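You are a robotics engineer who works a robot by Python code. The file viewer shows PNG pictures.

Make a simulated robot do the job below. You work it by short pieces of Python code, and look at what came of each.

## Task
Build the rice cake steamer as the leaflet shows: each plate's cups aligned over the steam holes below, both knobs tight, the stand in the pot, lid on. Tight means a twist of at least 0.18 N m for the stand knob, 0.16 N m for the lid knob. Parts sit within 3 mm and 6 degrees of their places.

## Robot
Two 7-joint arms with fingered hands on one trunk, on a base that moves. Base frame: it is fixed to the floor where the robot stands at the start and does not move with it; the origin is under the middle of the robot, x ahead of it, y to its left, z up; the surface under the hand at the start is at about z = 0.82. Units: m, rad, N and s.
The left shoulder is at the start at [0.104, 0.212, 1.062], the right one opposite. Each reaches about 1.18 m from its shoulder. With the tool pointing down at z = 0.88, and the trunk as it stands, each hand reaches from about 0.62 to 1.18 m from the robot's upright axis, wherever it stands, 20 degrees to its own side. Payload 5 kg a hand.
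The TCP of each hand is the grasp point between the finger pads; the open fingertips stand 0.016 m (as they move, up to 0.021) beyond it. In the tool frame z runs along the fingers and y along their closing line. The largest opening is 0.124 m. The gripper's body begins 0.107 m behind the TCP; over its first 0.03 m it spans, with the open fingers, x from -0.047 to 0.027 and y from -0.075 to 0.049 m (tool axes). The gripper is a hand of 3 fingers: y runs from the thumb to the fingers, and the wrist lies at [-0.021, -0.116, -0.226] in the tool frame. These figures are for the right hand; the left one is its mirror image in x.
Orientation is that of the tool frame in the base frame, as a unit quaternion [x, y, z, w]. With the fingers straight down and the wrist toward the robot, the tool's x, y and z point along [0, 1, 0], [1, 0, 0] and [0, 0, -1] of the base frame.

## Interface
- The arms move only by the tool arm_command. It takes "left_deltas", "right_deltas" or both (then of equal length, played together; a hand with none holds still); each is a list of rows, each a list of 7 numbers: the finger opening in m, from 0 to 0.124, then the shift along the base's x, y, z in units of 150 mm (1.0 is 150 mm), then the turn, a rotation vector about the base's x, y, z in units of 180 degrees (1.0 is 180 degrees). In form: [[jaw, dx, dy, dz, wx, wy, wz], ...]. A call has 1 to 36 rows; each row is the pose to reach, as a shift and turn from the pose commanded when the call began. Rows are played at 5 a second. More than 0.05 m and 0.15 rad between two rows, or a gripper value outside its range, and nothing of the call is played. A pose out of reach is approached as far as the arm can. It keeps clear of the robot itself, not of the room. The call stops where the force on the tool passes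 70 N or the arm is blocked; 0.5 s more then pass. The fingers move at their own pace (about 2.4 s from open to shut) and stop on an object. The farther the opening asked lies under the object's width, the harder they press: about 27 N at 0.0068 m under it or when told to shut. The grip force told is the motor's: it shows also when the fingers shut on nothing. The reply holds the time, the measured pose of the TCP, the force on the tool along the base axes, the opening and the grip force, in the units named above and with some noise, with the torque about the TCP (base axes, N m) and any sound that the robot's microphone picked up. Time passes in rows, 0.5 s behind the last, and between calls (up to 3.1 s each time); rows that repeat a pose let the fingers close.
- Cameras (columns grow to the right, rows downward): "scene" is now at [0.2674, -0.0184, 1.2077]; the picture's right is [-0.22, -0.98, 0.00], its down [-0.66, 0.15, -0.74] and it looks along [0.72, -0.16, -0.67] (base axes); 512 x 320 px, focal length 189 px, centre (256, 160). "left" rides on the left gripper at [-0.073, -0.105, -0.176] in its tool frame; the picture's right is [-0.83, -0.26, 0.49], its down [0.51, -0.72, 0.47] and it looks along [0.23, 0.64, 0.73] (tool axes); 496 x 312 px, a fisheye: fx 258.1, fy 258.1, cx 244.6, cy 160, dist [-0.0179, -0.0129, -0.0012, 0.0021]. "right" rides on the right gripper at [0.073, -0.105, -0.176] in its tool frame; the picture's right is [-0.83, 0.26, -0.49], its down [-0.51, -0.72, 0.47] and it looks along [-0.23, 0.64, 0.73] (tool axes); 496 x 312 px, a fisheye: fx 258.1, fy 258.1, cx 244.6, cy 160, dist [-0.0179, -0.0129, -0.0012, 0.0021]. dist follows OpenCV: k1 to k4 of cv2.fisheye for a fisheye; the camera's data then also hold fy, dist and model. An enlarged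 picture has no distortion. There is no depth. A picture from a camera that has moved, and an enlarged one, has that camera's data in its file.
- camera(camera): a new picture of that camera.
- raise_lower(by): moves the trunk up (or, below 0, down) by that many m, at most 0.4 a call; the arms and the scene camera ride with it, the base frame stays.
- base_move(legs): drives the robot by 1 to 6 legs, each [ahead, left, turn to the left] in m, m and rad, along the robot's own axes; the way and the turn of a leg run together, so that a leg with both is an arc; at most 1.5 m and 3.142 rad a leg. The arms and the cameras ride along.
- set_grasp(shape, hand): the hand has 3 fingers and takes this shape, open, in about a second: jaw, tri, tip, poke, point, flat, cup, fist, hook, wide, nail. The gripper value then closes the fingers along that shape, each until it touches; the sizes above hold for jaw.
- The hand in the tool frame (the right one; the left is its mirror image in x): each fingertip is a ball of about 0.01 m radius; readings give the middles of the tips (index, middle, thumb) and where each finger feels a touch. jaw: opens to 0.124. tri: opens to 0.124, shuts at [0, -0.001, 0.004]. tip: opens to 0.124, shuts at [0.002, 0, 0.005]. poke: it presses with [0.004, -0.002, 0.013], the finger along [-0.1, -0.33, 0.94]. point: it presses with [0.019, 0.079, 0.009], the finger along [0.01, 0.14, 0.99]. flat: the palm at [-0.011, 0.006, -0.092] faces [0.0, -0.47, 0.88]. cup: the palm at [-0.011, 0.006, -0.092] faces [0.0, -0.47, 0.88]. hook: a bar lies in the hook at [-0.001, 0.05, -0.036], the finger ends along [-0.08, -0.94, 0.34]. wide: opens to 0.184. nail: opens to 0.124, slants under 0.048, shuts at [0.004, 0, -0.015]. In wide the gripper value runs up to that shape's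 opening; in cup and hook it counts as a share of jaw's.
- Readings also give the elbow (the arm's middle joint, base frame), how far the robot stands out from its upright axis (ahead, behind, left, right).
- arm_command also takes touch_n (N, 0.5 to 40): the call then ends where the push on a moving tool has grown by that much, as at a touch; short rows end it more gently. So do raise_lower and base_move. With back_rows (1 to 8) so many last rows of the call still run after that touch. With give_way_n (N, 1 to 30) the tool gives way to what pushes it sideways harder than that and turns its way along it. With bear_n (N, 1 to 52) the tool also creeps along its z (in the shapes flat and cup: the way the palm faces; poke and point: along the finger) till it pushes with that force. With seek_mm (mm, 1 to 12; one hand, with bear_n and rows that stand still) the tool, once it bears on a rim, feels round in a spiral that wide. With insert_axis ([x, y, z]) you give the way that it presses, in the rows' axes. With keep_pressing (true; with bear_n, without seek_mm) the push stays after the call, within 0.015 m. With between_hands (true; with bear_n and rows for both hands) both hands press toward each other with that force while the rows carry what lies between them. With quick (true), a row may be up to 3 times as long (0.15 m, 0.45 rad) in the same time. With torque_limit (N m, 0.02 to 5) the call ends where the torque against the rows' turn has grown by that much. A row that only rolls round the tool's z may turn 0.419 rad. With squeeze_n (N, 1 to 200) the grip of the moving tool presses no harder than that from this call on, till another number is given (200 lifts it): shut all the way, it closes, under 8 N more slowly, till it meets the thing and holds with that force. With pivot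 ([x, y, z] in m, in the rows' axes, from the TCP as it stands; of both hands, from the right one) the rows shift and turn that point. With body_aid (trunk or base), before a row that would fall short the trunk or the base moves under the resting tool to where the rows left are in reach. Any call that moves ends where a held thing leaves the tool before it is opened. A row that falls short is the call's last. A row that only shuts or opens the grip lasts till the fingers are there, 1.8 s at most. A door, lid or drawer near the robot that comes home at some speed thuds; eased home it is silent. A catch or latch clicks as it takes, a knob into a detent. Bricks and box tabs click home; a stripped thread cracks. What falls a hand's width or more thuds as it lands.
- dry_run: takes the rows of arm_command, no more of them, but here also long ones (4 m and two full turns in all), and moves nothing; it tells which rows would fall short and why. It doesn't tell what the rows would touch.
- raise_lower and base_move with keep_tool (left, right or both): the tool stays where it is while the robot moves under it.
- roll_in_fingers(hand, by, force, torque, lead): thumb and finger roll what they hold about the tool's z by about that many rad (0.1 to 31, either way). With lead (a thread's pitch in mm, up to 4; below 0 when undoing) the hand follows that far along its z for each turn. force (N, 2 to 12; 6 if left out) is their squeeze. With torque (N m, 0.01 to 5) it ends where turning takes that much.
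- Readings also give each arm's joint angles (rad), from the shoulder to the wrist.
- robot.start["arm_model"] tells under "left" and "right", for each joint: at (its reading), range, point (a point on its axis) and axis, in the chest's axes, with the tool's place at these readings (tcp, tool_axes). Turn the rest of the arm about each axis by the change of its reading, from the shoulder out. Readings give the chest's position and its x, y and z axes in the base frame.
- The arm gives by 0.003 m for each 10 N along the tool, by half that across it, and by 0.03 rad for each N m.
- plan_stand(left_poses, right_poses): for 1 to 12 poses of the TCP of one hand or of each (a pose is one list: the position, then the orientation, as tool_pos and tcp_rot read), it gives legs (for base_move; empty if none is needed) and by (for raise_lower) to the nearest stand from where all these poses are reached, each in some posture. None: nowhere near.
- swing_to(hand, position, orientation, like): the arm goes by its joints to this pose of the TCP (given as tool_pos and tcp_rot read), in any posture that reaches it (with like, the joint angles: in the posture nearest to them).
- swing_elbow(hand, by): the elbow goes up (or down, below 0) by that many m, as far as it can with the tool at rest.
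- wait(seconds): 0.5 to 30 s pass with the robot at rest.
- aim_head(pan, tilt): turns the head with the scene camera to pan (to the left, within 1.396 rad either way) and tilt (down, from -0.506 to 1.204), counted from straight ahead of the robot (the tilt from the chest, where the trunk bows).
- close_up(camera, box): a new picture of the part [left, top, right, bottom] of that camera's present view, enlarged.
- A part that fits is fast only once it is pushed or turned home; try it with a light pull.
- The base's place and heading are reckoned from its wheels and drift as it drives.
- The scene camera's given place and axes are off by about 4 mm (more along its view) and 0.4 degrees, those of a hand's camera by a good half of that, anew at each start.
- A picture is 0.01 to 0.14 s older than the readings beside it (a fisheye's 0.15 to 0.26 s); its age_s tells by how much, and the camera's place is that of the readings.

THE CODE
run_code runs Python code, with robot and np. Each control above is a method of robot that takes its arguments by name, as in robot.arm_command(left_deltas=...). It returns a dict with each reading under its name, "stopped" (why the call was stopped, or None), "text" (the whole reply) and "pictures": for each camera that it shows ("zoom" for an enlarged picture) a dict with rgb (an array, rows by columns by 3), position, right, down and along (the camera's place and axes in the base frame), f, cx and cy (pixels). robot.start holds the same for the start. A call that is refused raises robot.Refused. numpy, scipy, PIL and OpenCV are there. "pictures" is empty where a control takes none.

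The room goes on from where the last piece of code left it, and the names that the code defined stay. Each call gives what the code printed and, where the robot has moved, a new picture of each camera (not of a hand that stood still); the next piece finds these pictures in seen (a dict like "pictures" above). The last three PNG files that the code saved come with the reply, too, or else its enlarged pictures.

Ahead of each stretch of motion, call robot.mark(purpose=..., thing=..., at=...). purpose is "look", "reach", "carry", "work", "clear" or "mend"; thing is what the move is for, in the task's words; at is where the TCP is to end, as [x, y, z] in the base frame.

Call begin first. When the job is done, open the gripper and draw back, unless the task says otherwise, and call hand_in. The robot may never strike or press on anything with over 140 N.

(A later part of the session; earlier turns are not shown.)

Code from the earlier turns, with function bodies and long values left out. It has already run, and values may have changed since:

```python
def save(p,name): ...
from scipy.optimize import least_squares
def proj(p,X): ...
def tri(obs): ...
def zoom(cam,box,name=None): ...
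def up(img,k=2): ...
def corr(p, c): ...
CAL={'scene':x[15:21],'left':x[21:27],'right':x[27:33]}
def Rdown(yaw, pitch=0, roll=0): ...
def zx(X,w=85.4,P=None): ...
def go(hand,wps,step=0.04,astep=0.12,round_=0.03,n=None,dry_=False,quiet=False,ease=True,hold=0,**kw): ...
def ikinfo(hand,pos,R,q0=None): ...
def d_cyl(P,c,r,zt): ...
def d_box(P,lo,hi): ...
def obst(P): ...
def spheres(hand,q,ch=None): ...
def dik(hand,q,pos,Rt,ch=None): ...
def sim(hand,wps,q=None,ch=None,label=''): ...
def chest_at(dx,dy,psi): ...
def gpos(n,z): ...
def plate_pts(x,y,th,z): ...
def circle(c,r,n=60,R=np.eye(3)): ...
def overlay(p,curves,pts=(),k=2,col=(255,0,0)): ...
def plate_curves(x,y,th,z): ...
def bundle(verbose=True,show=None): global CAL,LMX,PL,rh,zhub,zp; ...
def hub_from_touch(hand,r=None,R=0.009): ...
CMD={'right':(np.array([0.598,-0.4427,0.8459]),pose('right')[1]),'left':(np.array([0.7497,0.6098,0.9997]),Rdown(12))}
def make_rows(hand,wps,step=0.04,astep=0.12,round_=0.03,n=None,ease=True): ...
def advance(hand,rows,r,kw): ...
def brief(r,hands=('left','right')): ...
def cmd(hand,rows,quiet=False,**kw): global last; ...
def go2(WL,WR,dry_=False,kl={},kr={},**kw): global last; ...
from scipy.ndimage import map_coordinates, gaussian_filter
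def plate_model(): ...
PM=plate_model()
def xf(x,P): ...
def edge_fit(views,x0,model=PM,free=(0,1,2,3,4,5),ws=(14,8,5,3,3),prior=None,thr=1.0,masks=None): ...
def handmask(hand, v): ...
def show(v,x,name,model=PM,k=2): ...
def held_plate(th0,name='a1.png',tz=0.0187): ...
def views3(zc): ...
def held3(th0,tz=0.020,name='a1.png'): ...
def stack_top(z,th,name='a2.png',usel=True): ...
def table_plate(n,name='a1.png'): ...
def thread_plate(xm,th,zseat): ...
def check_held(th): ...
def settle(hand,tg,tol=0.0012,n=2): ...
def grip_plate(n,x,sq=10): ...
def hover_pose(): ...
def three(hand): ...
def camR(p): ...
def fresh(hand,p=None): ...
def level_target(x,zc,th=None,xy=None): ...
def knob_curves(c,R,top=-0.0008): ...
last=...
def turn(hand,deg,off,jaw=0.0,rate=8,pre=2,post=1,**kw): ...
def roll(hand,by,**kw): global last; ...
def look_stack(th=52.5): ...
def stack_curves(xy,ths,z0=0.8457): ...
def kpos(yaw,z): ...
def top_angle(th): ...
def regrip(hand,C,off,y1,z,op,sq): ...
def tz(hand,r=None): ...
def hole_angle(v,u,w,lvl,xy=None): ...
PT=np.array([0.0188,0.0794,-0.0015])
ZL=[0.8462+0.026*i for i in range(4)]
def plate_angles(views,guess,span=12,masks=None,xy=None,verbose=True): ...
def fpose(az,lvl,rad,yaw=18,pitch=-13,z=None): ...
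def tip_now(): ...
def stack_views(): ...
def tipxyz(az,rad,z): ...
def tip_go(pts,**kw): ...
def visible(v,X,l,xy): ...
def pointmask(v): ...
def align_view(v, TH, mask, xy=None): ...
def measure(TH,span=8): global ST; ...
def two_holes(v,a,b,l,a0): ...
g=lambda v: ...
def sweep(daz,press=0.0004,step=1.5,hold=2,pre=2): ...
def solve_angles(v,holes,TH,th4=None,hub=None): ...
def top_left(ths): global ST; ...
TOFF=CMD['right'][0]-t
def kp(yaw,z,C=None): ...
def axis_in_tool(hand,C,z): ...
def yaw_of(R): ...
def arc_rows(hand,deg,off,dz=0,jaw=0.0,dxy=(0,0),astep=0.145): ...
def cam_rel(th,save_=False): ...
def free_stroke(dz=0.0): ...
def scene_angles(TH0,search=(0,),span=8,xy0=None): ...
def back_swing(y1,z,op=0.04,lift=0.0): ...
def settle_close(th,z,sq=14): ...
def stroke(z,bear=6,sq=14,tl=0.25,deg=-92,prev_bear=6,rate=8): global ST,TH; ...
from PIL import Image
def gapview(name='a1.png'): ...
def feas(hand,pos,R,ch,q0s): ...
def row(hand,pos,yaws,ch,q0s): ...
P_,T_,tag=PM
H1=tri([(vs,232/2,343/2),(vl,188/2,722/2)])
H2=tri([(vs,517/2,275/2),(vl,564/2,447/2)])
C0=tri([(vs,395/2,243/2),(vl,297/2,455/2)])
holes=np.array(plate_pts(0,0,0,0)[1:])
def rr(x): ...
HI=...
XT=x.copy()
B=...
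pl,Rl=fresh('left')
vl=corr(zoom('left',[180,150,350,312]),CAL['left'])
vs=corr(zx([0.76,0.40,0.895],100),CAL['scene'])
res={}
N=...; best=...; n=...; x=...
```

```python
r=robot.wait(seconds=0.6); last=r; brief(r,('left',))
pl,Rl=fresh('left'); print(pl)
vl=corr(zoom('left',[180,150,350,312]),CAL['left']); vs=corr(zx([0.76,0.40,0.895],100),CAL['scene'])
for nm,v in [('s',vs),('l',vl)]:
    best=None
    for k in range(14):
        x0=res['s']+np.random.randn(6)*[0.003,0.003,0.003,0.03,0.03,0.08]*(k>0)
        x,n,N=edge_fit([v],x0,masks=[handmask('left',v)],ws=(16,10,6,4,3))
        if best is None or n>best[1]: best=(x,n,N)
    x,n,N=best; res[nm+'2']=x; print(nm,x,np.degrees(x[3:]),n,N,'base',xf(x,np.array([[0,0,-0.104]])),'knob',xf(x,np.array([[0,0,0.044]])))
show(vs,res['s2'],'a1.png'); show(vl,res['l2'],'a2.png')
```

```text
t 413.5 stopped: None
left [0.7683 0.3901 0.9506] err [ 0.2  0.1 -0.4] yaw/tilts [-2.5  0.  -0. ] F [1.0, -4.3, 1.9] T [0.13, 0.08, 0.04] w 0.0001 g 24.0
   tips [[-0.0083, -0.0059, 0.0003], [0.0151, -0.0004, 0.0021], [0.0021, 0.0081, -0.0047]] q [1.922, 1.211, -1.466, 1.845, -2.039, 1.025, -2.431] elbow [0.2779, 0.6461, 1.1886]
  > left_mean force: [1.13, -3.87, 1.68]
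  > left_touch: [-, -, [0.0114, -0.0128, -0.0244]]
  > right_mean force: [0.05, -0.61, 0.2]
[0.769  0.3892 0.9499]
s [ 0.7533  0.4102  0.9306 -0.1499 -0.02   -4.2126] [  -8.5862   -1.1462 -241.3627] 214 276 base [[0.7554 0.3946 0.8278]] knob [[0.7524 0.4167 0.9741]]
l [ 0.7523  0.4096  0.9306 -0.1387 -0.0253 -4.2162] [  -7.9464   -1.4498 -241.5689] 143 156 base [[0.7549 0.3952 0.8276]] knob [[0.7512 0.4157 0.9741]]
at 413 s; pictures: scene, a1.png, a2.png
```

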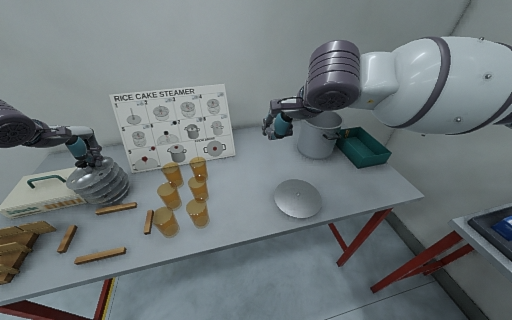

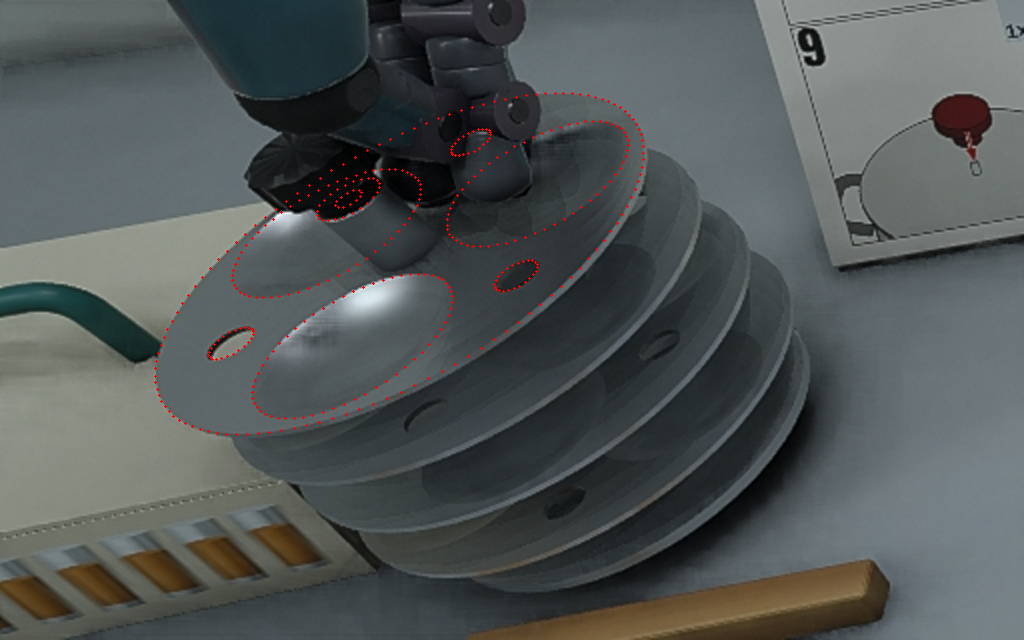

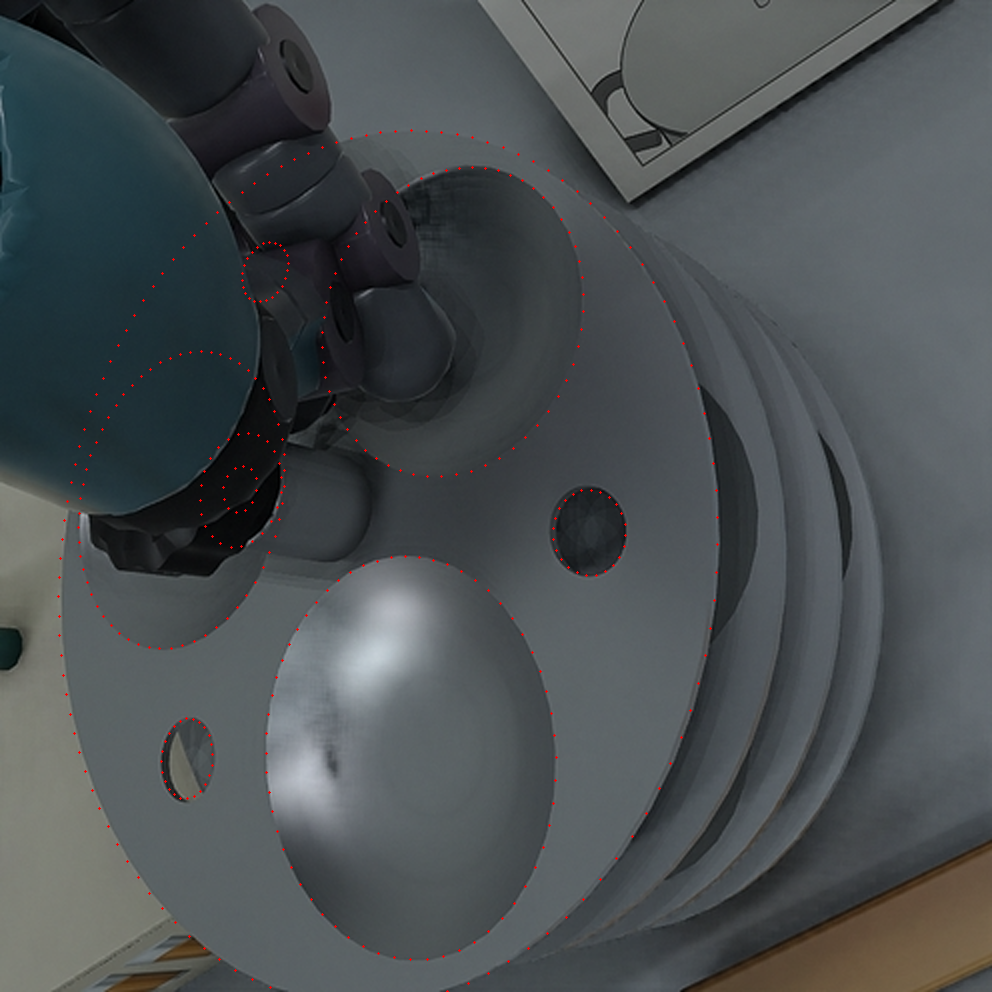

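```python
p0=CMD['left'][0].copy(); R_=CMD['left'][1]
robot.mark(purpose='mend',thing='stand',at=[float(x) for x in p0+[0.003,-0.030,0.0]])
r=go('left',[(p0+[0.003,-0.030,0.001],None,0.0)],n=9,squeeze_n=8)
pl,Rl=fresh('left')
vl=corr(zoom('left',[180,150,350,312]),CAL['left']); vs=corr(zx([0.76,0.40,0.895],100),CAL['scene'])
best=None
for k in range(12):
    x0=np.r_[0.7555,0.3945,0.9242,0,0,res['s2'][5]]+np.random.randn(6)*[0.003,0.003,0.0,0.0,0.0,0.08]*(k>0)
    x,n,N=edge_fit([vs],x0,masks=[handmask('left',vs)],ws=(16,10,6,4,3))
    if best is None or n>best[1]: best=(x,n,N)
x,n,N=best; print(x,np.degrees(x[3:]),n,N); show(vs,x,'a1.png')
```

```text
t 416.0 stopped: None
left [0.7709 0.3596 0.9505] err [-0.2 -0.4 -1.5] yaw/tilts [-2.3 -0.2 -0.2] F [-1.0, 0.8, 0.8] T [0.0, -0.01, 0.01] w 0.0001 g 8.2
   tips [[-0.008, -0.0052, 0.0007], [0.0153, 0.0008, 0.0026], [0.0035, 0.0079, -0.0038]] q [1.916, 1.173, -1.457, 1.864, -2.07, 1.054, -2.374] elbow [0.2933, 0.6404, 1.1866]
  > left joints allow a turn about the tool's z of: [0.349, -5.585]
[ 0.753   0.3994  0.9234  0.0007 -0.0009 -4.2148] [   0.0422   -0.0527 -241.4904] 227 302
at 416 s; pictures: scene, left, a1.png
```

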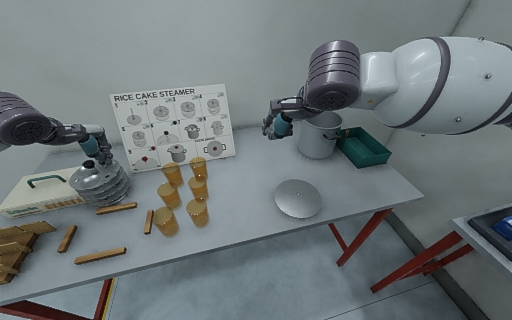

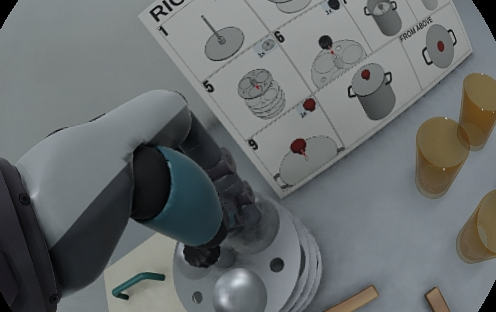

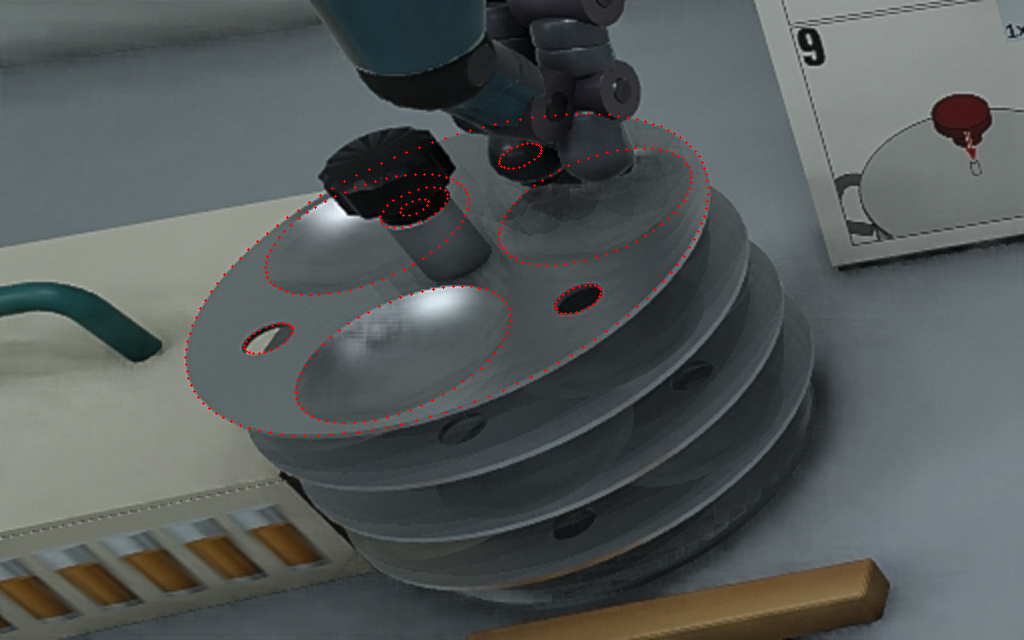

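```python
ST=np.array([0.753,0.3994])
TH,xy,qq=scene_angles([60-1.5,-1.5,60-1.5,-1.5],search=(0,),span=10)
vs=corr(zx([0.76,0.47,0.85],120),CAL['scene'])
save(overlay(vs,[],[LMX['boxb2'],LMX['leafc']]),'a1.png')
```

```text
scene xy [0.7521 0.3987] 222 297 angles [68.6  8.6 66.1 -1.4] steps [60.  57.5 52.5]
at 416 s; pictures: a2.png, a3.png, a1.png
```

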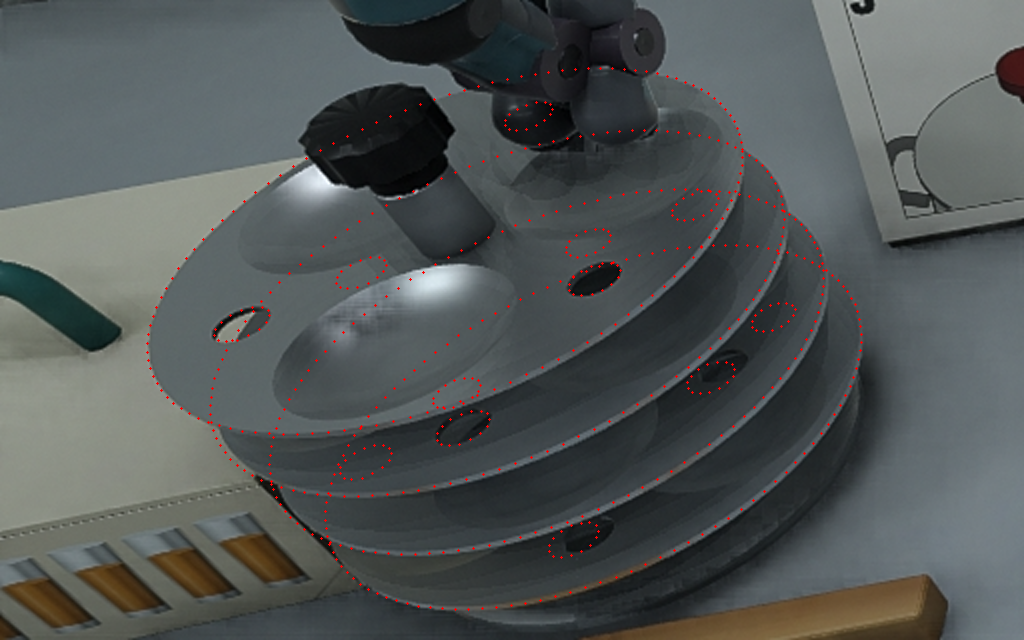

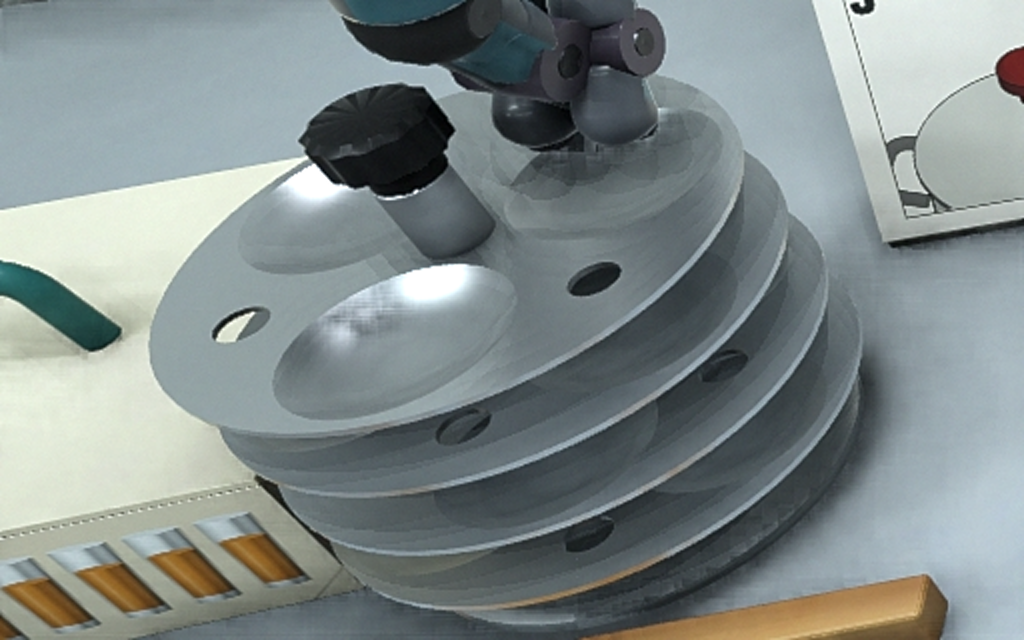

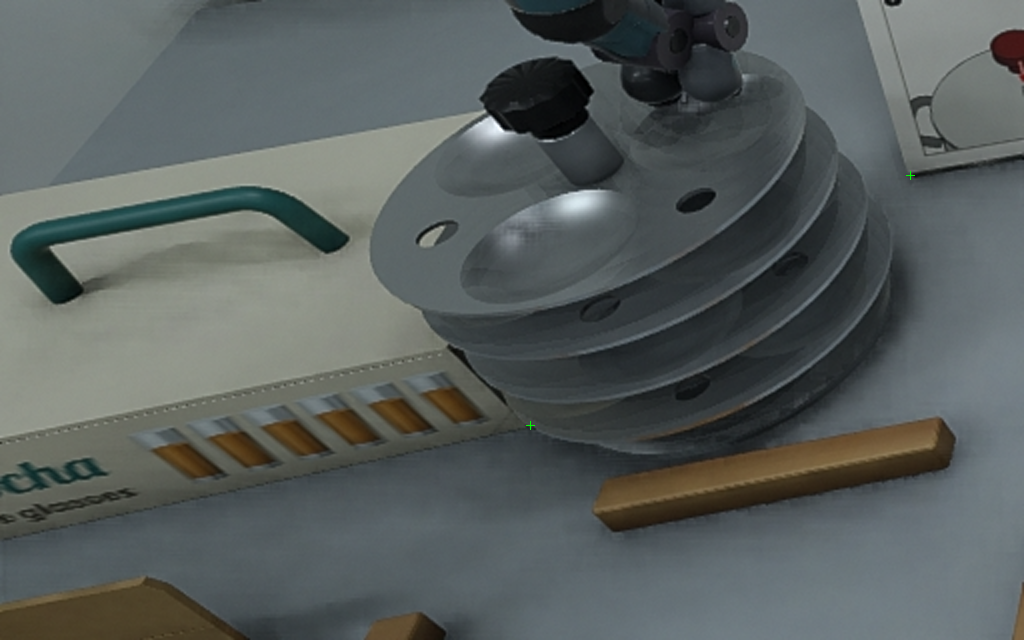

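```python
vs=corr(zx([*ST,0.895],88),CAL['scene']); m=handmask('left',vs)
x,n,N=edge_fit([vs],np.r_[ST,ZL[3],0,0,np.radians(-1.5)],free=(0,1,5),masks=[m]); xy=x[:2]
TH=plate_angles([vs],[72,12,66,-1.5],span=14,xy=xy,masks=[m]); print(xy,np.round(TH,1),np.round(np.diff(TH)%120,1))
save(overlay(vs,stack_curves(xy,TH,ZL[0])),'a1.png')
z=zx([*ST,0.90],200); save(up(np.clip(z['rgb']*1.4,0,255).astype(np.uint8)),'a2.png')
```

```text
plate 1 73.0 score 4.62 median 2.04
  plate 2 14.2 score 4.21 median 1.69
  plate 3 66.0 score 4.83 median 1.9
  plate 4 -1.5 score 17.63 median 4.76
[0.7521 0.3988] [73.  14.2 66.  -1.5] [61.2 51.8 52.5]
at 416 s; pictures: a1.png, a2.png
```

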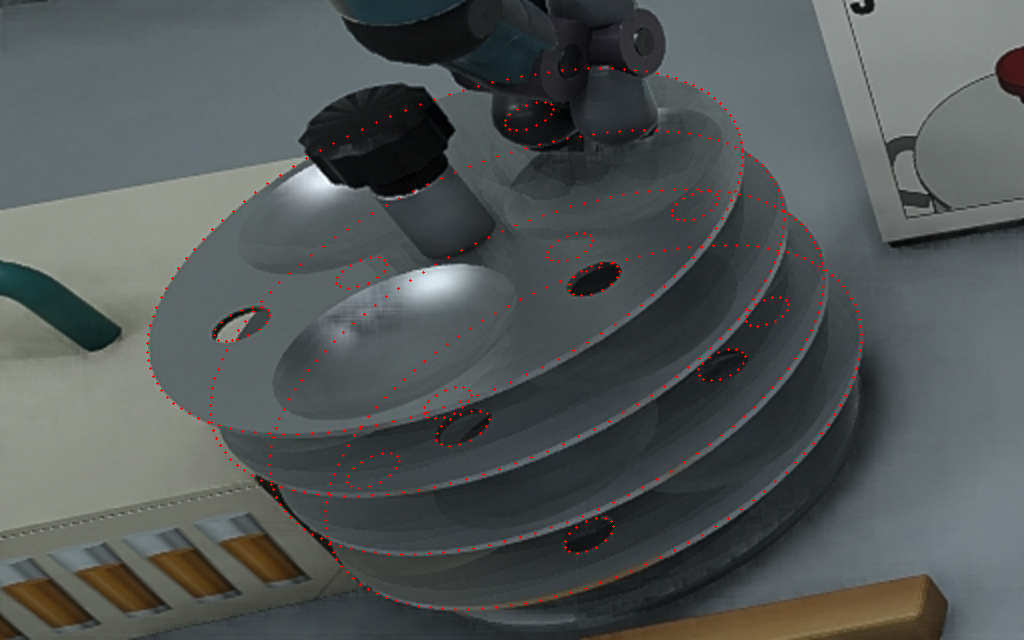

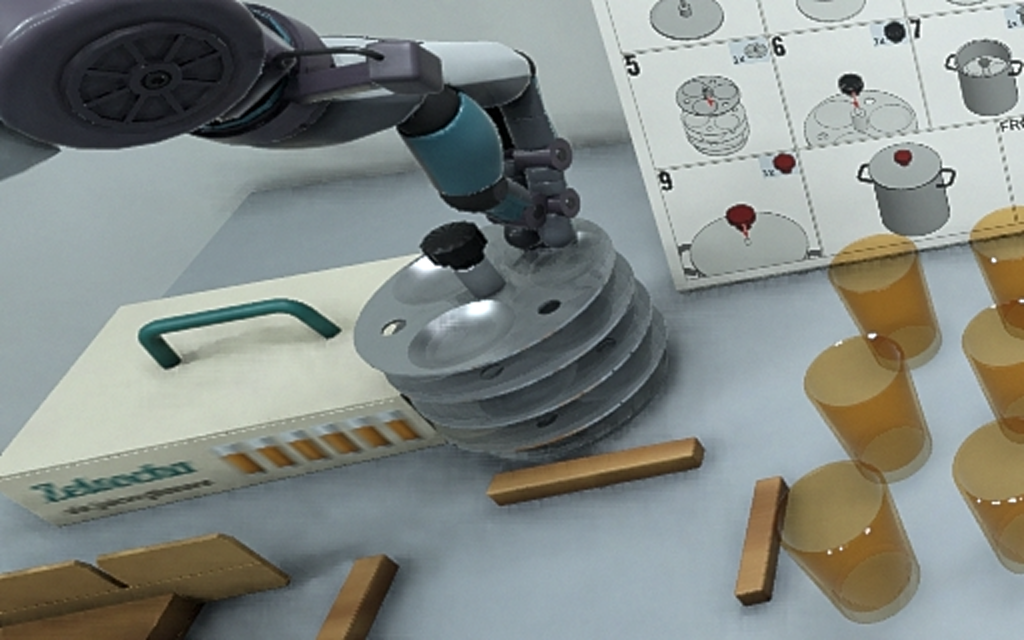

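```python
ST=np.array([0.7524,0.3990])
p0=CMD['left'][0].copy()
def cp_(yaw,z,off=(0.002,0,0)): return np.r_[ST,z]-Rdown(yaw)@np.array(off)
W=[(p0+[0,0,0.04],Rdown(4),0.02),(cp_(40,0.997),Rdown(40),0.08),(cp_(57,0.975),Rdown(57),0.08),(cp_(57,0.955),Rdown(57),0.08)]
sim('left',W)
robot.mark(purpose='mend',thing='top plate',at=[float(x) for x in W[-1][0]])
r=go('left',W,step=0.02,round_=0.012,squeeze_n=40)
a,zt,t4,qq,xy_=cam_rel(-1.5,True); print(a,zt,t4,qq,xy_)
pl,Rl=fresh('left'); tp=pl+np.array(last['left_fingertips'])@Rl.T; d=tp[:,:2]-xy_; print(tp,np.linalg.norm(d,axis=1),np.degrees(np.arctan2(d[:,1],d[:,0])))
```

```text
[0.771 0.36  0.992] err 0.0000 dq 0.06 margin 0.63 j3 elbow [0.3  0.64 1.2 ] q [ 1.97  1.16 -1.43  1.88 -2.08  1.18 -2.27] {}
 [0.754 0.397 0.997] err 0.0000 dq 0.10 margin 0.44 j5 elbow [0.32 0.63 1.2 ] q [ 1.98  1.12 -1.44  1.91 -2.24  1.57 -1.67] {}
 [0.754 0.398 0.975] err 0.0000 dq 0.09 margin 0.27 j5 elbow [0.34 0.61 1.19] q [ 1.96  1.05 -1.45  1.87 -2.26  1.74 -1.4 ] {}
 [0.754 0.398 0.955] err 0.0000 dq 0.02 margin 0.29 j5 elbow [0.34 0.61 1.18] q [ 1.94  1.05 -1.47  1.86 -2.27  1.72 -1.38] {}
t 419.2 stopped: None
left [0.7564 0.3987 0.9521] err [ 2.3  0.8 -2.9] yaw/tilts [57.  -0.4 -0.2] F [0.5, 0.2, -0.3] T [-0.01, -0.03, 0.04] w 0.0775 g 0.0
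   tips [[-0.0082, 0.0494, 0.0056], [0.0161, 0.0487, 0.0047], [-0.0003, -0.0502, 0.0024]] q [1.943, 1.051, -1.478, 1.866, -2.276, 1.705, -1.375] elbow [0.3431, 0.6079, 1.183]
  > left joints allow a turn about the tool's z of: [1.396, -4.712]
[ 0.0048 -0.0005 -0.    ] 0.9547555065394939 -1.7481999904947354 0.8048780487804879 [0.7532 0.401 ]
[[0.7914 0.4358 0.9483]
 [0.7706 0.4484 0.9491]
 [0.7303 0.3566 0.9513]] [0.0516 0.0505 0.0499] [  42.2733   69.7936 -117.1977]
at 419 s; pictures: scene, left, a1.png
```

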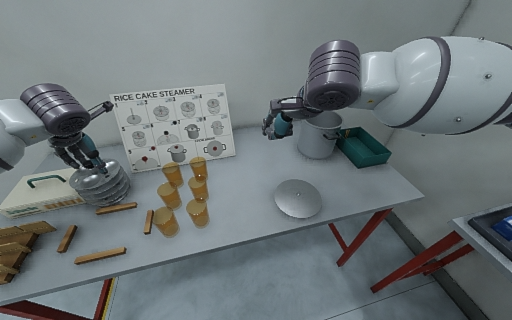

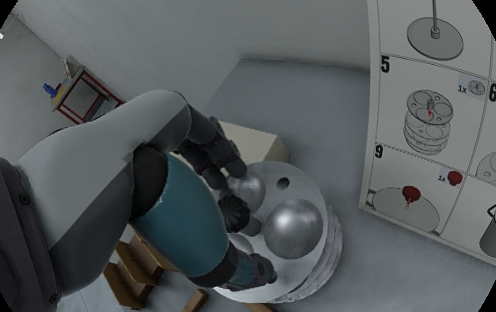

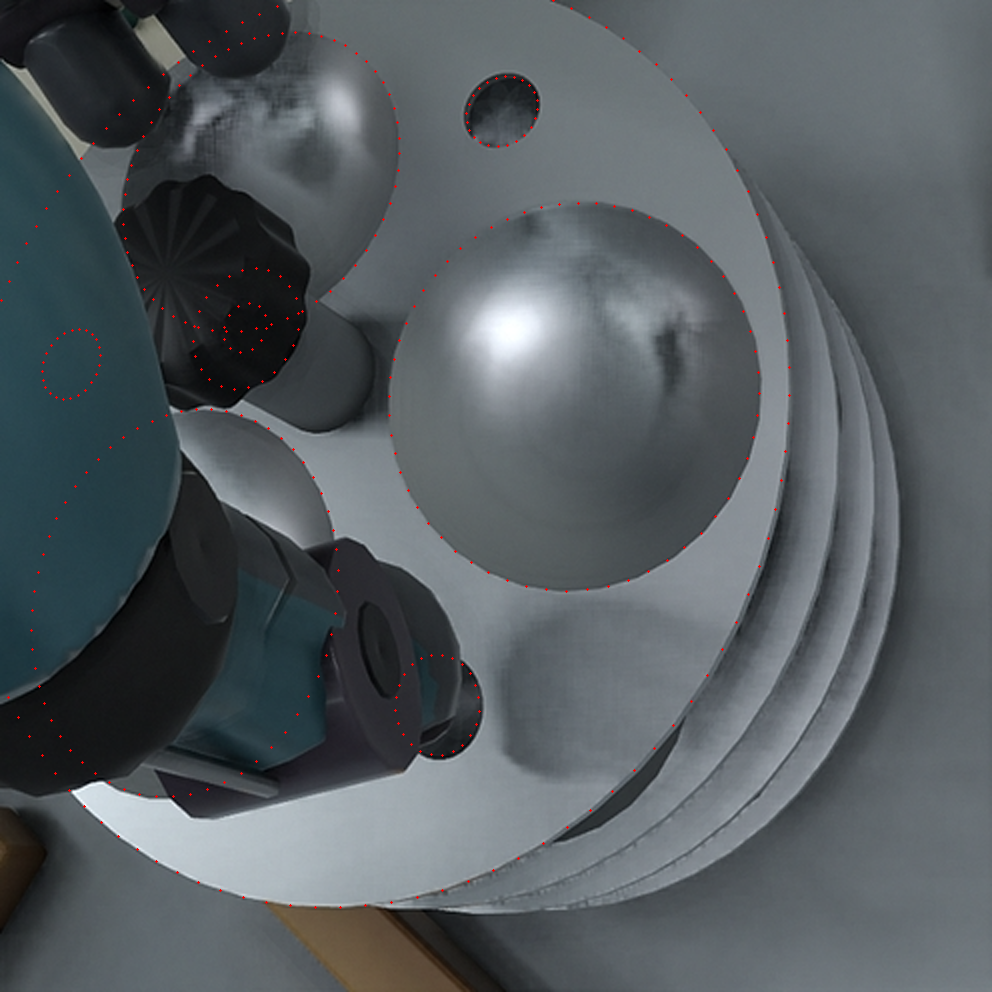

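```python
def knob_polar(name=None,th=None):
    pl,Rl=fresh('left'); v0=corr(zoom('left',[205,165,345,305]),CAL['left'])
    x,n,N=edge_fit([v0],np.r_[ST,0.9236,0,0,np.radians(TH[3] if th is None else th)],free=(0,1,2,5),masks=[handmask('left',v0)])
    uv=proj(robot.camera(camera='left')['pictures']['left'],[*x[:2],x[2]+0.04])[0]
    v=corr(zoom('left',[uv[0]-25,uv[1]-25,uv[0]+25,uv[1]+25]),CAL['left']); g=np.log(v['rgb'].astype(float).mean(2)+5)
    A=np.radians(np.arange(0,360,0.5)); Rr=np.linspace(0.004,0.018,140)
    X=np.stack([x[0]+Rr[:,None]*np.cos(A),x[1]+Rr[:,None]*np.sin(A),np.full((len(Rr),len(A)),x[2]+0.0445)],-1).reshape(-1,3)
    q=proj(v,X); I=map_coordinates(g,[q[:,1]-.5,q[:,0]-.5],order=1,mode='nearest').reshape(len(Rr),len(A))
    return I,x
KP=[knob_polar()]
R_=CMD['left'][1]; p0=CMD['left'][0]
go('left',[(p0+R_@[0.0028,0,0]+[0,0,-0.0165],None,0.08)],n=4,quiet=True)
r=cmd('left',[[0.08,0,0,0,0,0,0]]*5,bear_n=12)
a,zt,t4,qq,xy_=cam_rel(-1.5); print(a,zt,t4,qq,xy_)
r=turn('left',8,np.r_[a[:2],0],jaw=0.08,rate=1.6,pre=1,post=2,bear_n=12,torque_limit=0.35)
def angles(TH0,span=12):
    vs=corr(zx([*ST,0.895],88),CAL['scene']); m=handmask('left',vs); best=None
    for d in (0,-8,8):
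        x,n,N=edge_fit([vs],np.r_[ST,ZL[3],0,0,np.radians(TH0[3]+d)],free=(0,1,5),masks=[m])
        if best is None or n>best[1]: best=(x,n,N)
    x,n,N=best; d=np.degrees(x[5])-TH0[3]
    T=plate_angles([vs],[TH0[0]+d/2,TH0[1]+d/2,TH0[2]+d/2,TH0[3]+d],span=span,xy=x[:2],masks=[m],verbose=False); print('scene xy',x[:2],n,N,'angles',np.round(T,1),'steps',np.round(np.diff(T)%120,1))
    v2=dict(vs); v2['rgb']=np.clip(vs['rgb']*1.5,0,255).astype(np.uint8); save(overlay(v2,stack_curves(x[:2],T,ZL[0])),'a2.png'); return T,x[:2]
TH,xy=angles(TH)
KP.append(knob_polar())
I=np.vstack([k[0] for k in KP]); I=(I-I.min())/(I.max()-I.min()); Image.fromarray((I*255).astype(np.uint8)).resize((1440,I.shape[0]*2)).save('a3.png')
```

```text
t 422.0 stopped: None
left [0.7545 0.3986 0.9416] err [0. 0. 0.] yaw/tilts [57.  -0.5  0.1] F [0.6, 1.1, 10.9] T [0.11, 0.04, 0.02] w 0.0823 g 6.1
   tips [[-0.0082, 0.0494, 0.0056], [0.015, 0.0497, 0.0046], [-0.0001, -0.0506, 0.0035]] q [1.923, 1.052, -1.484, 1.869, -2.295, 1.691, -1.363] elbow [0.3397, 0.6106, 1.1746]
  > left_mean force: [0.34, 0.66, 11.5]
  > left_touch: [-, [0.0136, 0.0479, 0.0154], [-0.0021, -0.0567, 0.0152]]
  > right_mean force: [0.07, -0.03, -0.04]
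  > left joints allow a turn about the tool's z of: [1.396, -4.712]
[ 0.0018 -0.0003 -0.    ] 0.941641875981588 -1.4058893042778842 0.7898089171974523 [0.7515 0.3974]
t 424.1 stopped: None
left [0.7544 0.3985 0.941 ] err [0. 0. 0.] yaw/tilts [64.7 -0.6 -0.1] F [1.2, -1.0, 13.3] T [0.17, -0.12, -0.05] w 0.0767 g 0.8
   tips [[-0.0092, 0.0477, 0.0045], [0.0151, 0.0491, 0.0038], [-0.0001, -0.0488, 0.0037]] q [1.916, 1.021, -1.473, 1.838, -2.274, 1.773, -1.255] elbow [0.3543, 0.6025, 1.1753]
  > left_mean force: [0.46, -0.89, 11.91]
  > left_touch: [[-0.0137, 0.0504, 0.0158], [0.0155, 0.0482, 0.0148], [-0.0013, -0.0556, 0.0155]]
  > right_mean force: [-0.14, -0.29, 0.14]
  > left joints allow a turn about the tool's z of: [1.396, -4.538]
scene xy [0.7519 0.3985] 180 246 angles [74.6 16.8 69.6  3.2] steps [62.3 52.7 53.6]
at 424 s; pictures: scene, left, a2.png, a3.png
```

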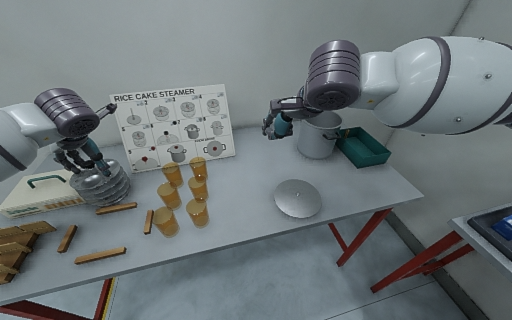

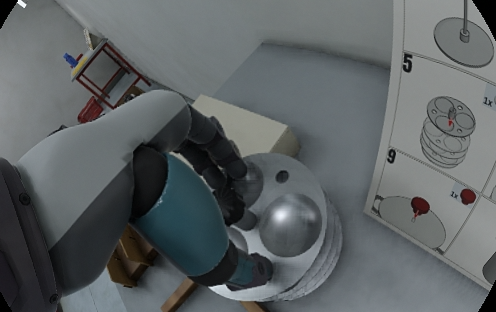

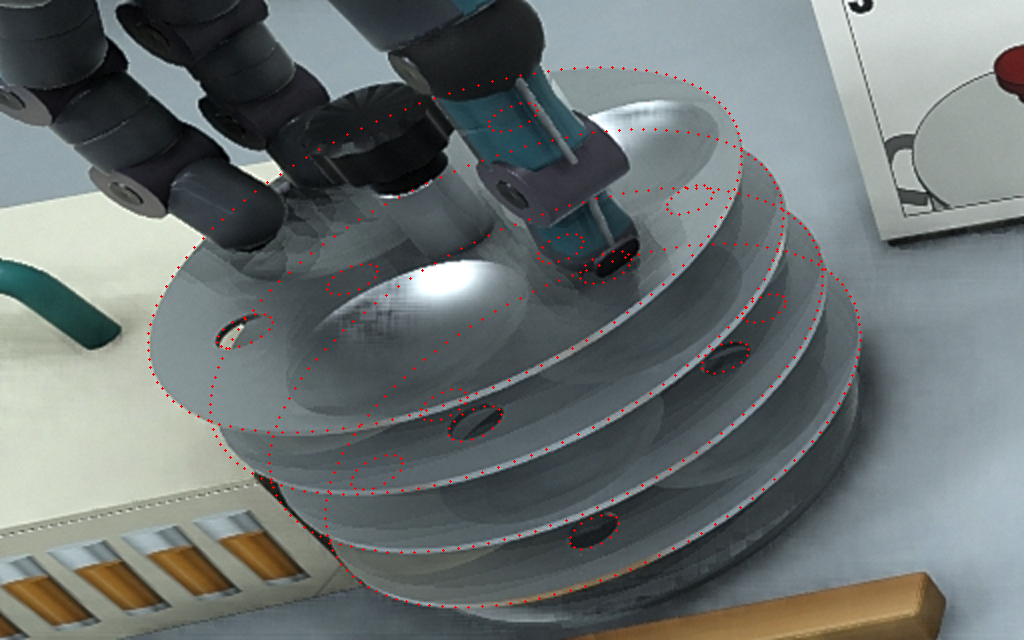

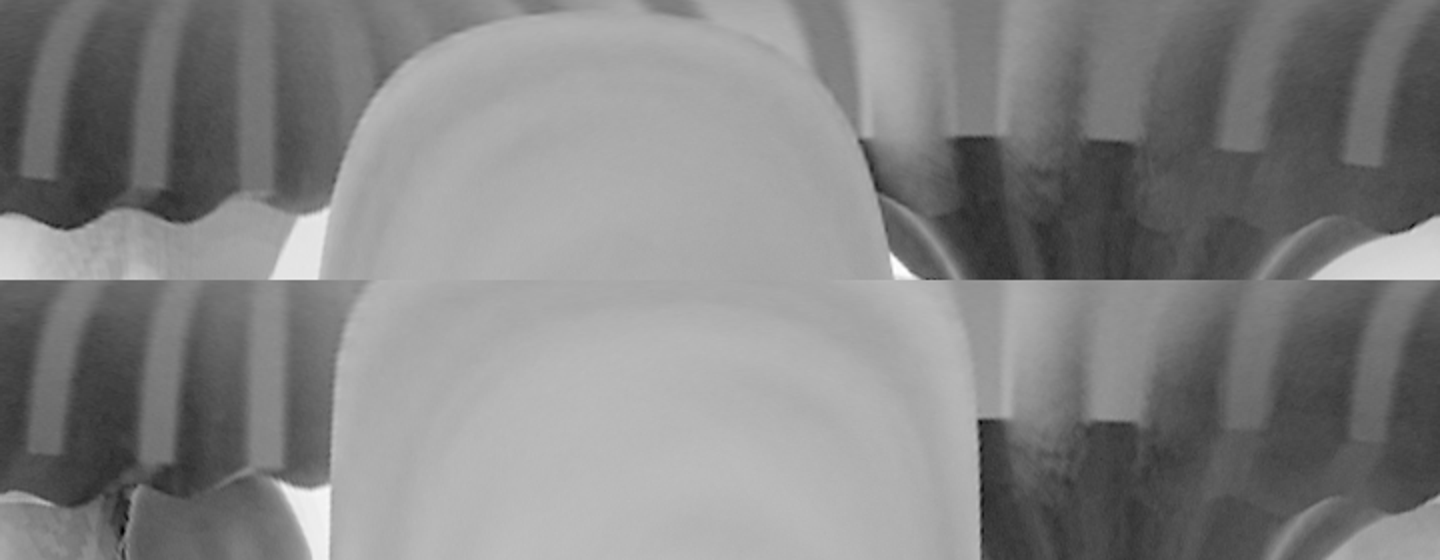

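```python
r=turn('left',7,np.r_[a[:2],0],jaw=0.08,rate=1.4,pre=5,post=1,bear_n=3,torque_limit=0.35)
TH,xy=angles(TH)
KP.append(knob_polar())
I=np.vstack([k[0] for k in KP]); I=(I-I.min())/(I.max()-I.min()); Image.fromarray((I*255).astype(np.uint8)).resize((1440,I.shape[0]*2)).save('a3.png')
```

```text
t 426.4 stopped: stopped in row 10 (left hand): the held thing left the tool; the commanded pose is now the measured one
left [0.7511 0.4011 0.9412] err [0. 0. 0.] yaw/tilts [67.3 -0.5  0.1] F [-0.2, 0.0, 1.0] T [0.01, -0.02, -0.03] w 0.0794 g 0.1
   tips [[-0.0087, 0.0483, 0.0049], [0.0159, 0.0492, 0.0052], [0.0007, -0.0498, 0.0042]] q [1.916, 1.012, -1.468, 1.831, -2.267, 1.806, -1.222] elbow [0.3589, 0.5999, 1.1752]
  > left_touch: [-, [0.0115, 0.0494, 0.0159], -]
  > left joints allow a turn about the tool's z of: [1.571, -4.538]
  > stopped in row 10 (left hand): the held thing left the tool; the commanded pose is now the measured one
scene xy [0.752  0.3985] 166 228 angles [74.8 16.8 69.8  3.5] steps [62.  53.  53.8]
at 426 s; pictures: scene, a2.png, a3.png
```

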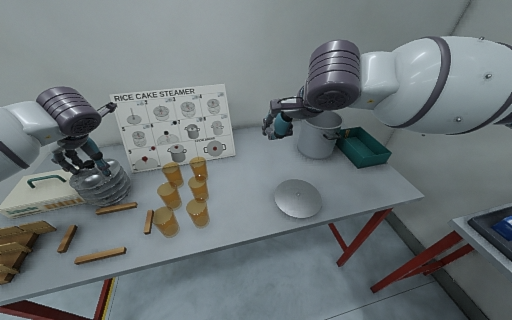

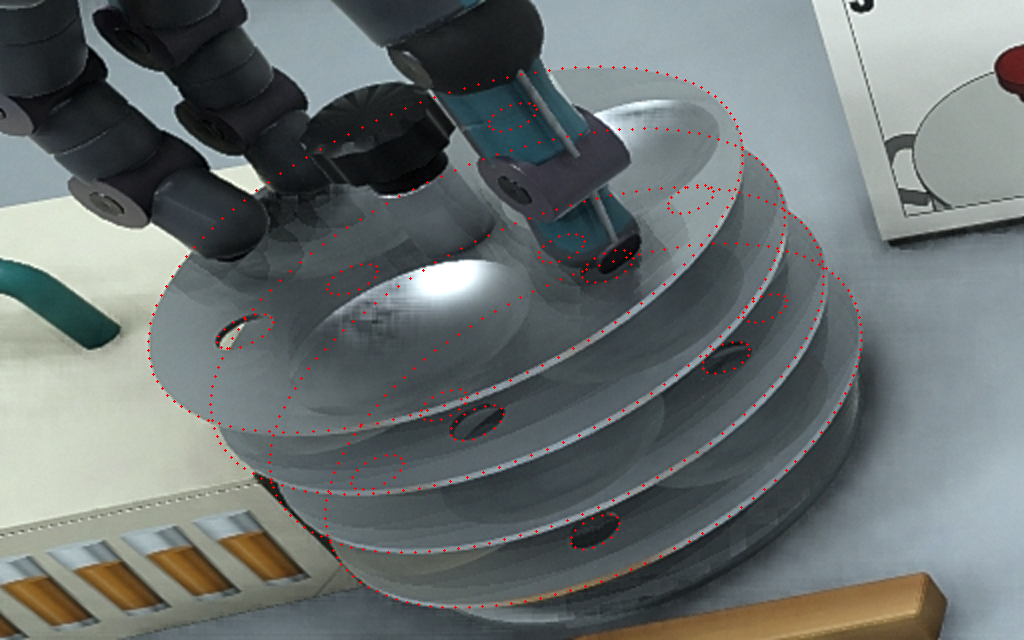

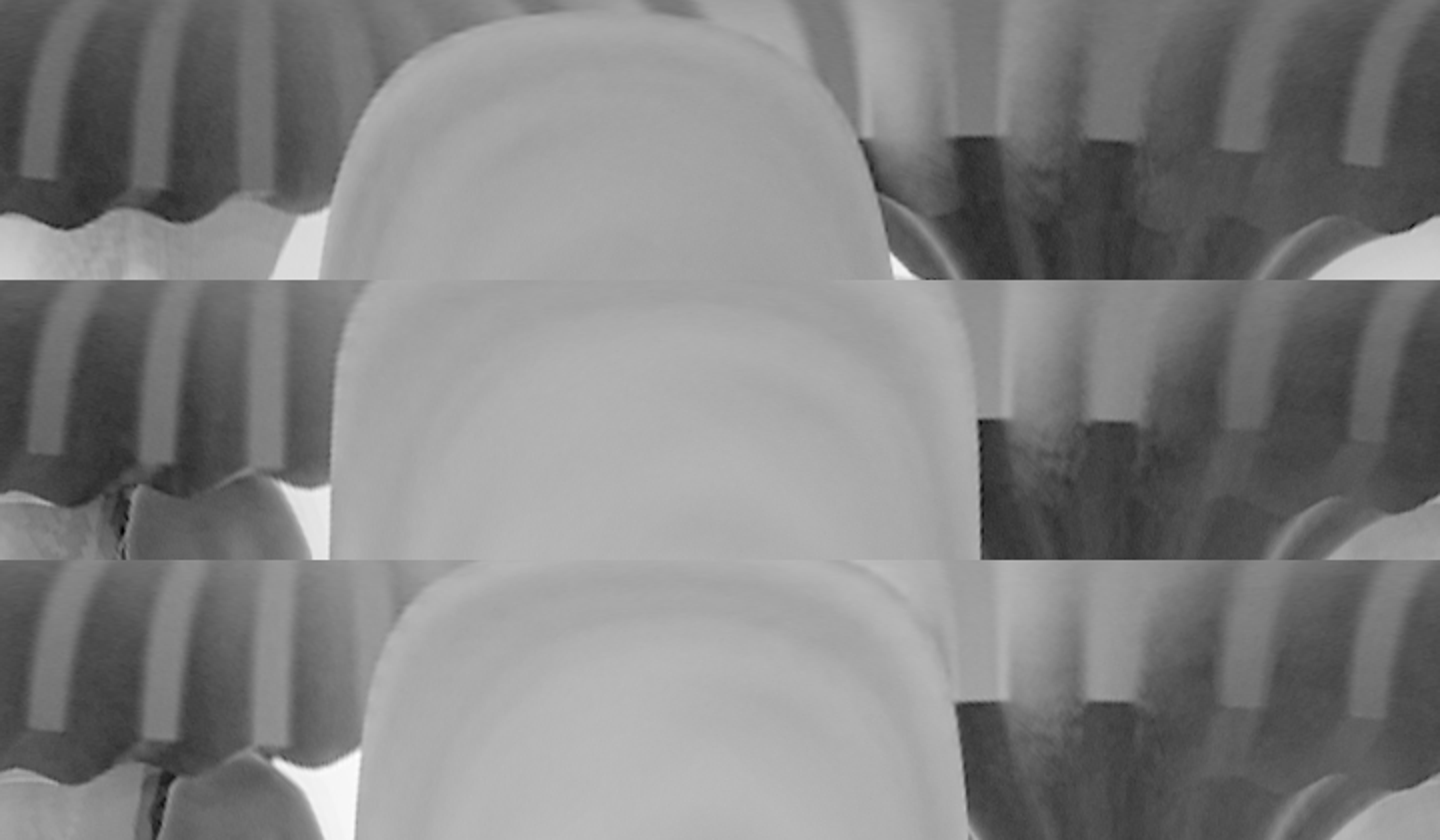

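```python
ST=np.array([0.7520,0.3985]); print(PT,TOFF)
def armgap(qr,ql=None):
    Pr,rr=spheres('right',qr); Pl,rl=spheres('left',np.array(last['left_joint angles']) if ql is None else ql)
    D=np.linalg.norm(Pr[:,None]-Pl[None],axis=2)-rr[:,None]-rl[None]; i=np.unravel_index(D.argmin(),D.shape); return round(D.min(),3),i
ql2=sim('left',[(cp_(y,0.941),Rdown(y)) for y in (75,88)])
for az,yaw,pitch in [(198,18,-13),(198,18,-25),(205,25,-25),(205,25,-35)]:
    P1,R1=fpose(az,2,0.080,yaw,pitch); P0,_=fpose(az,2,0.100,yaw,pitch)
    W=[(np.array([0.585,0.10,1.02]),Rdown(12,pitch*0.7)),(P0+[-0.005,-0.02,0.075],R1),(P0,R1),(P1,R1)]
    print(az,yaw,pitch); q=None
    for w in W:
        q=sim('right',[w],q); print('     arm gap',armgap(q),armgap(q,ql2))
```

```text
[ 0.0188  0.0794 -0.0015] [-0.0664 -0.0396 -0.0162]
 [0.754 0.398 0.941] err 0.0000 dq 0.05 margin 0.12 j5 elbow [0.37 0.59 1.17] q [ 1.91  0.97 -1.46  1.78 -2.24  1.89 -1.12] {}
 [0.754 0.398 0.941] err 0.0000 dq 0.09 margin 0.04 j5 elbow [0.39 0.57 1.18] q [ 1.97  0.92 -1.53  1.71 -2.14  1.96 -0.91] {}
198 18 -13
 [0.585 0.1   1.02 ] err 0.0000 dq 0.07 margin 0.15 j3 elbow [ 0.52 -0.39  1.23] q [ 2.1   0.45 -1.57  2.28 -2.35  1.6  -1.53] {}
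     arm gap (np.float64(0.147), (np.int64(18), np.int64(15))) (np.float64(0.152), (np.int64(22), np.int64(14)))
 [0.584 0.306 0.927] err 0.0000 dq 0.06 margin 0.26 j3 elbow [ 0.55 -0.19  1.17] q [ 1.99  0.03 -1.71  1.93 -2.58  1.54 -1.47] {}
     arm gap (np.float64(0.063), (np.int64(18), np.int64(13))) (np.float64(0.069), (np.int64(18), np.int64(12)))
 [0.589 0.326 0.852] err 0.0000 dq 0.04 margin 0.18 j4 elbow [ 0.54 -0.17  1.13] q [ 1.9  -0.02 -1.8   1.84 -2.68  1.47 -1.44] {'glass': 0.059}
     arm gap (np.float64(0.104), (np.int64(18), np.int64(20))) (np.float64(0.116), (np.int64(18), np.int64(17)))
 [0.608 0.332 0.852] err 0.0000 dq 0.05 margin 0.19 j4 elbow [ 0.54 -0.17  1.13] q [ 1.91 -0.02 -1.79  1.79 -2.67  1.43 -1.46] {}
     arm gap (np.float64(0.085), (np.int64(18), np.int64(20))) (np.float64(0.099), (np.int64(18), np.int64(17)))
198 18 -25
 [0.585 0.1   1.02 ] err 0.0000 dq 0.07 margin 0.12 j3 elbow [ 0.52 -0.39  1.21] q [ 2.07  0.45 -1.61  2.35 -2.55  1.65 -1.48] {}
     arm gap (np.float64(0.151), (np.int64(22), np.int64(15))) (np.float64(0.156), (np.int64(22), np.int64(14)))
 [0.59  0.308 0.911] err 0.0000 dq 0.07 margin 0.03 j4 elbow [ 0.55 -0.18  1.16] q [ 1.99  0.01 -1.83  1.97 -2.83  1.57 -1.34] {'glass': 0.051}
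     arm gap (np.float64(0.086), (np.int64(18), np.int64(12))) (np.float64(0.094), (np.int64(18), np.int64(12)))
 [0.595 0.328 0.836] err 0.0000 dq 0.07 margin 0.03 j4 elbow [ 0.55 -0.13  1.18] q [ 2.03 -0.1  -2.03  1.85 -2.83  1.47 -1.14] {'glass': 0.044, 'table': 0.032}
     arm gap (np.float64(0.123), (np.int64(21), np.int64(20))) (np.float64(0.136), (np.int64(21), np.int64(20)))
 [0.614 0.334 0.836] err 0.0000 dq 0.04 margin 0.04 j4 elbow [ 0.55 -0.13  1.18] q [ 2.04 -0.1  -2.03  1.81 -2.82  1.43 -1.16] {'glass': 0.048, 'table': 0.032}
     arm gap (np.float64(0.107), (np.int64(18), np.int64(20))) (np.float64(0.12), (np.int64(21), np.int64(20)))
205 25 -25
 [0.585 0.1   1.02 ] err 0.0000 dq 0.07 margin 0.12 j3 elbow [ 0.52 -0.39  1.21] q [ 2.07  0.45 -1.61  2.35 -2.55  1.65 -1.48] {}
     arm gap (np.float64(0.151), (np.int64(22), np.int64(15))) (np.float64(0.156), (np.int64(22), np.int64(14)))
 [0.6   0.289 0.911] err 0.0000 dq 0.09 margin 0.04 j4 elbow [ 0.56 -0.21  1.21] q [ 2.1   0.07 -1.93  2.02 -2.82  1.38 -1.29] {'glass': 0.037}
     arm gap (np.float64(0.09), (np.int64(18), np.int64(13))) (np.float64(0.098), (np.int64(18), np.int64(12)))
 [0.605 0.309 0.836] err 0.0000 dq 0.10 margin 0.03 j4 elbow [ 0.55 -0.13  1.26] q [ 2.21 -0.11 -2.19  1.9  -2.83  1.28 -0.99] {'glass': 0.016, 'table': 0.032}
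     arm gap (np.float64(0.12), (np.int64(21), np.int64(20))) (np.float64(0.132), (np.int64(21), np.int64(20)))
 [0.623 0.318 0.836] err 0.0000 dq 0.05 margin 0.04 j4 elbow [ 0.55 -0.13  1.26] q [ 2.2  -0.11 -2.18  1.86 -2.82  1.24 -1.01] {'glass': 0.021, 'table': 0.032}
     arm gap (np.float64(0.104), (np.int64(18), np.int64(20))) (np.float64(0.116), (np.int64(21), np.int64(20)))
205 25 -35
 [0.585 0.1   1.02 ] err 0.0000 dq 0.07 margin 0.08 j3 elbow [ 0.52 -0.39  1.2 ] q [ 2.04  0.45 -1.65  2.39 -2.72  1.69 -1.45] {}
     arm gap (np.float64(0.154), (np.int64(22), np.int64(15))) (np.float64(0.16), (np.int64(22), np.int64(14)))
 [0.606 0.292 0.899] err 0.0002 dq 0.14 margin 0.03 j4 elbow [ 0.5  -0.06  1.38] q [ 2.5  -0.27 -2.36  2.02 -2.83  1.34 -0.61] {'glass': 0.021}
     arm gap (np.float64(0.105), (np.int64(22), np.int64(20))) (np.float64(0.119), (np.int64(18), np.int64(12)))
 [0.611 0.312 0.824] err 0.0135 dq 0.07 margin 0.03 j4 elbow [ 0.51 -0.03  1.32] q [ 2.36 -0.34 -2.41  1.88 -2.83  1.35 -0.63] {'glass': 0.012, 'table': 0.014}
     arm gap (np.float64(0.126), (np.int64(21), np.int64(20))) (np.float64(0.137), (np.int64(21), np.int64(20)))
 [0.629 0.321 0.824] err 0.0134 dq 0.05 margin 0.03 j4 elbow [ 0.51 -0.03  1.31] q [ 2.36 -0.34 -2.41  1.83 -2.83  1.31 -0.65] {'glass': 0.011, 'table': 0.014}
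     arm gap (np.float64(0.111), (np.int64(21), np.int64(20))) (np.float64(0.122), (np.int64(21), np.int64(20)))
at 426 s; pictures: none, as the robot has not moved
```

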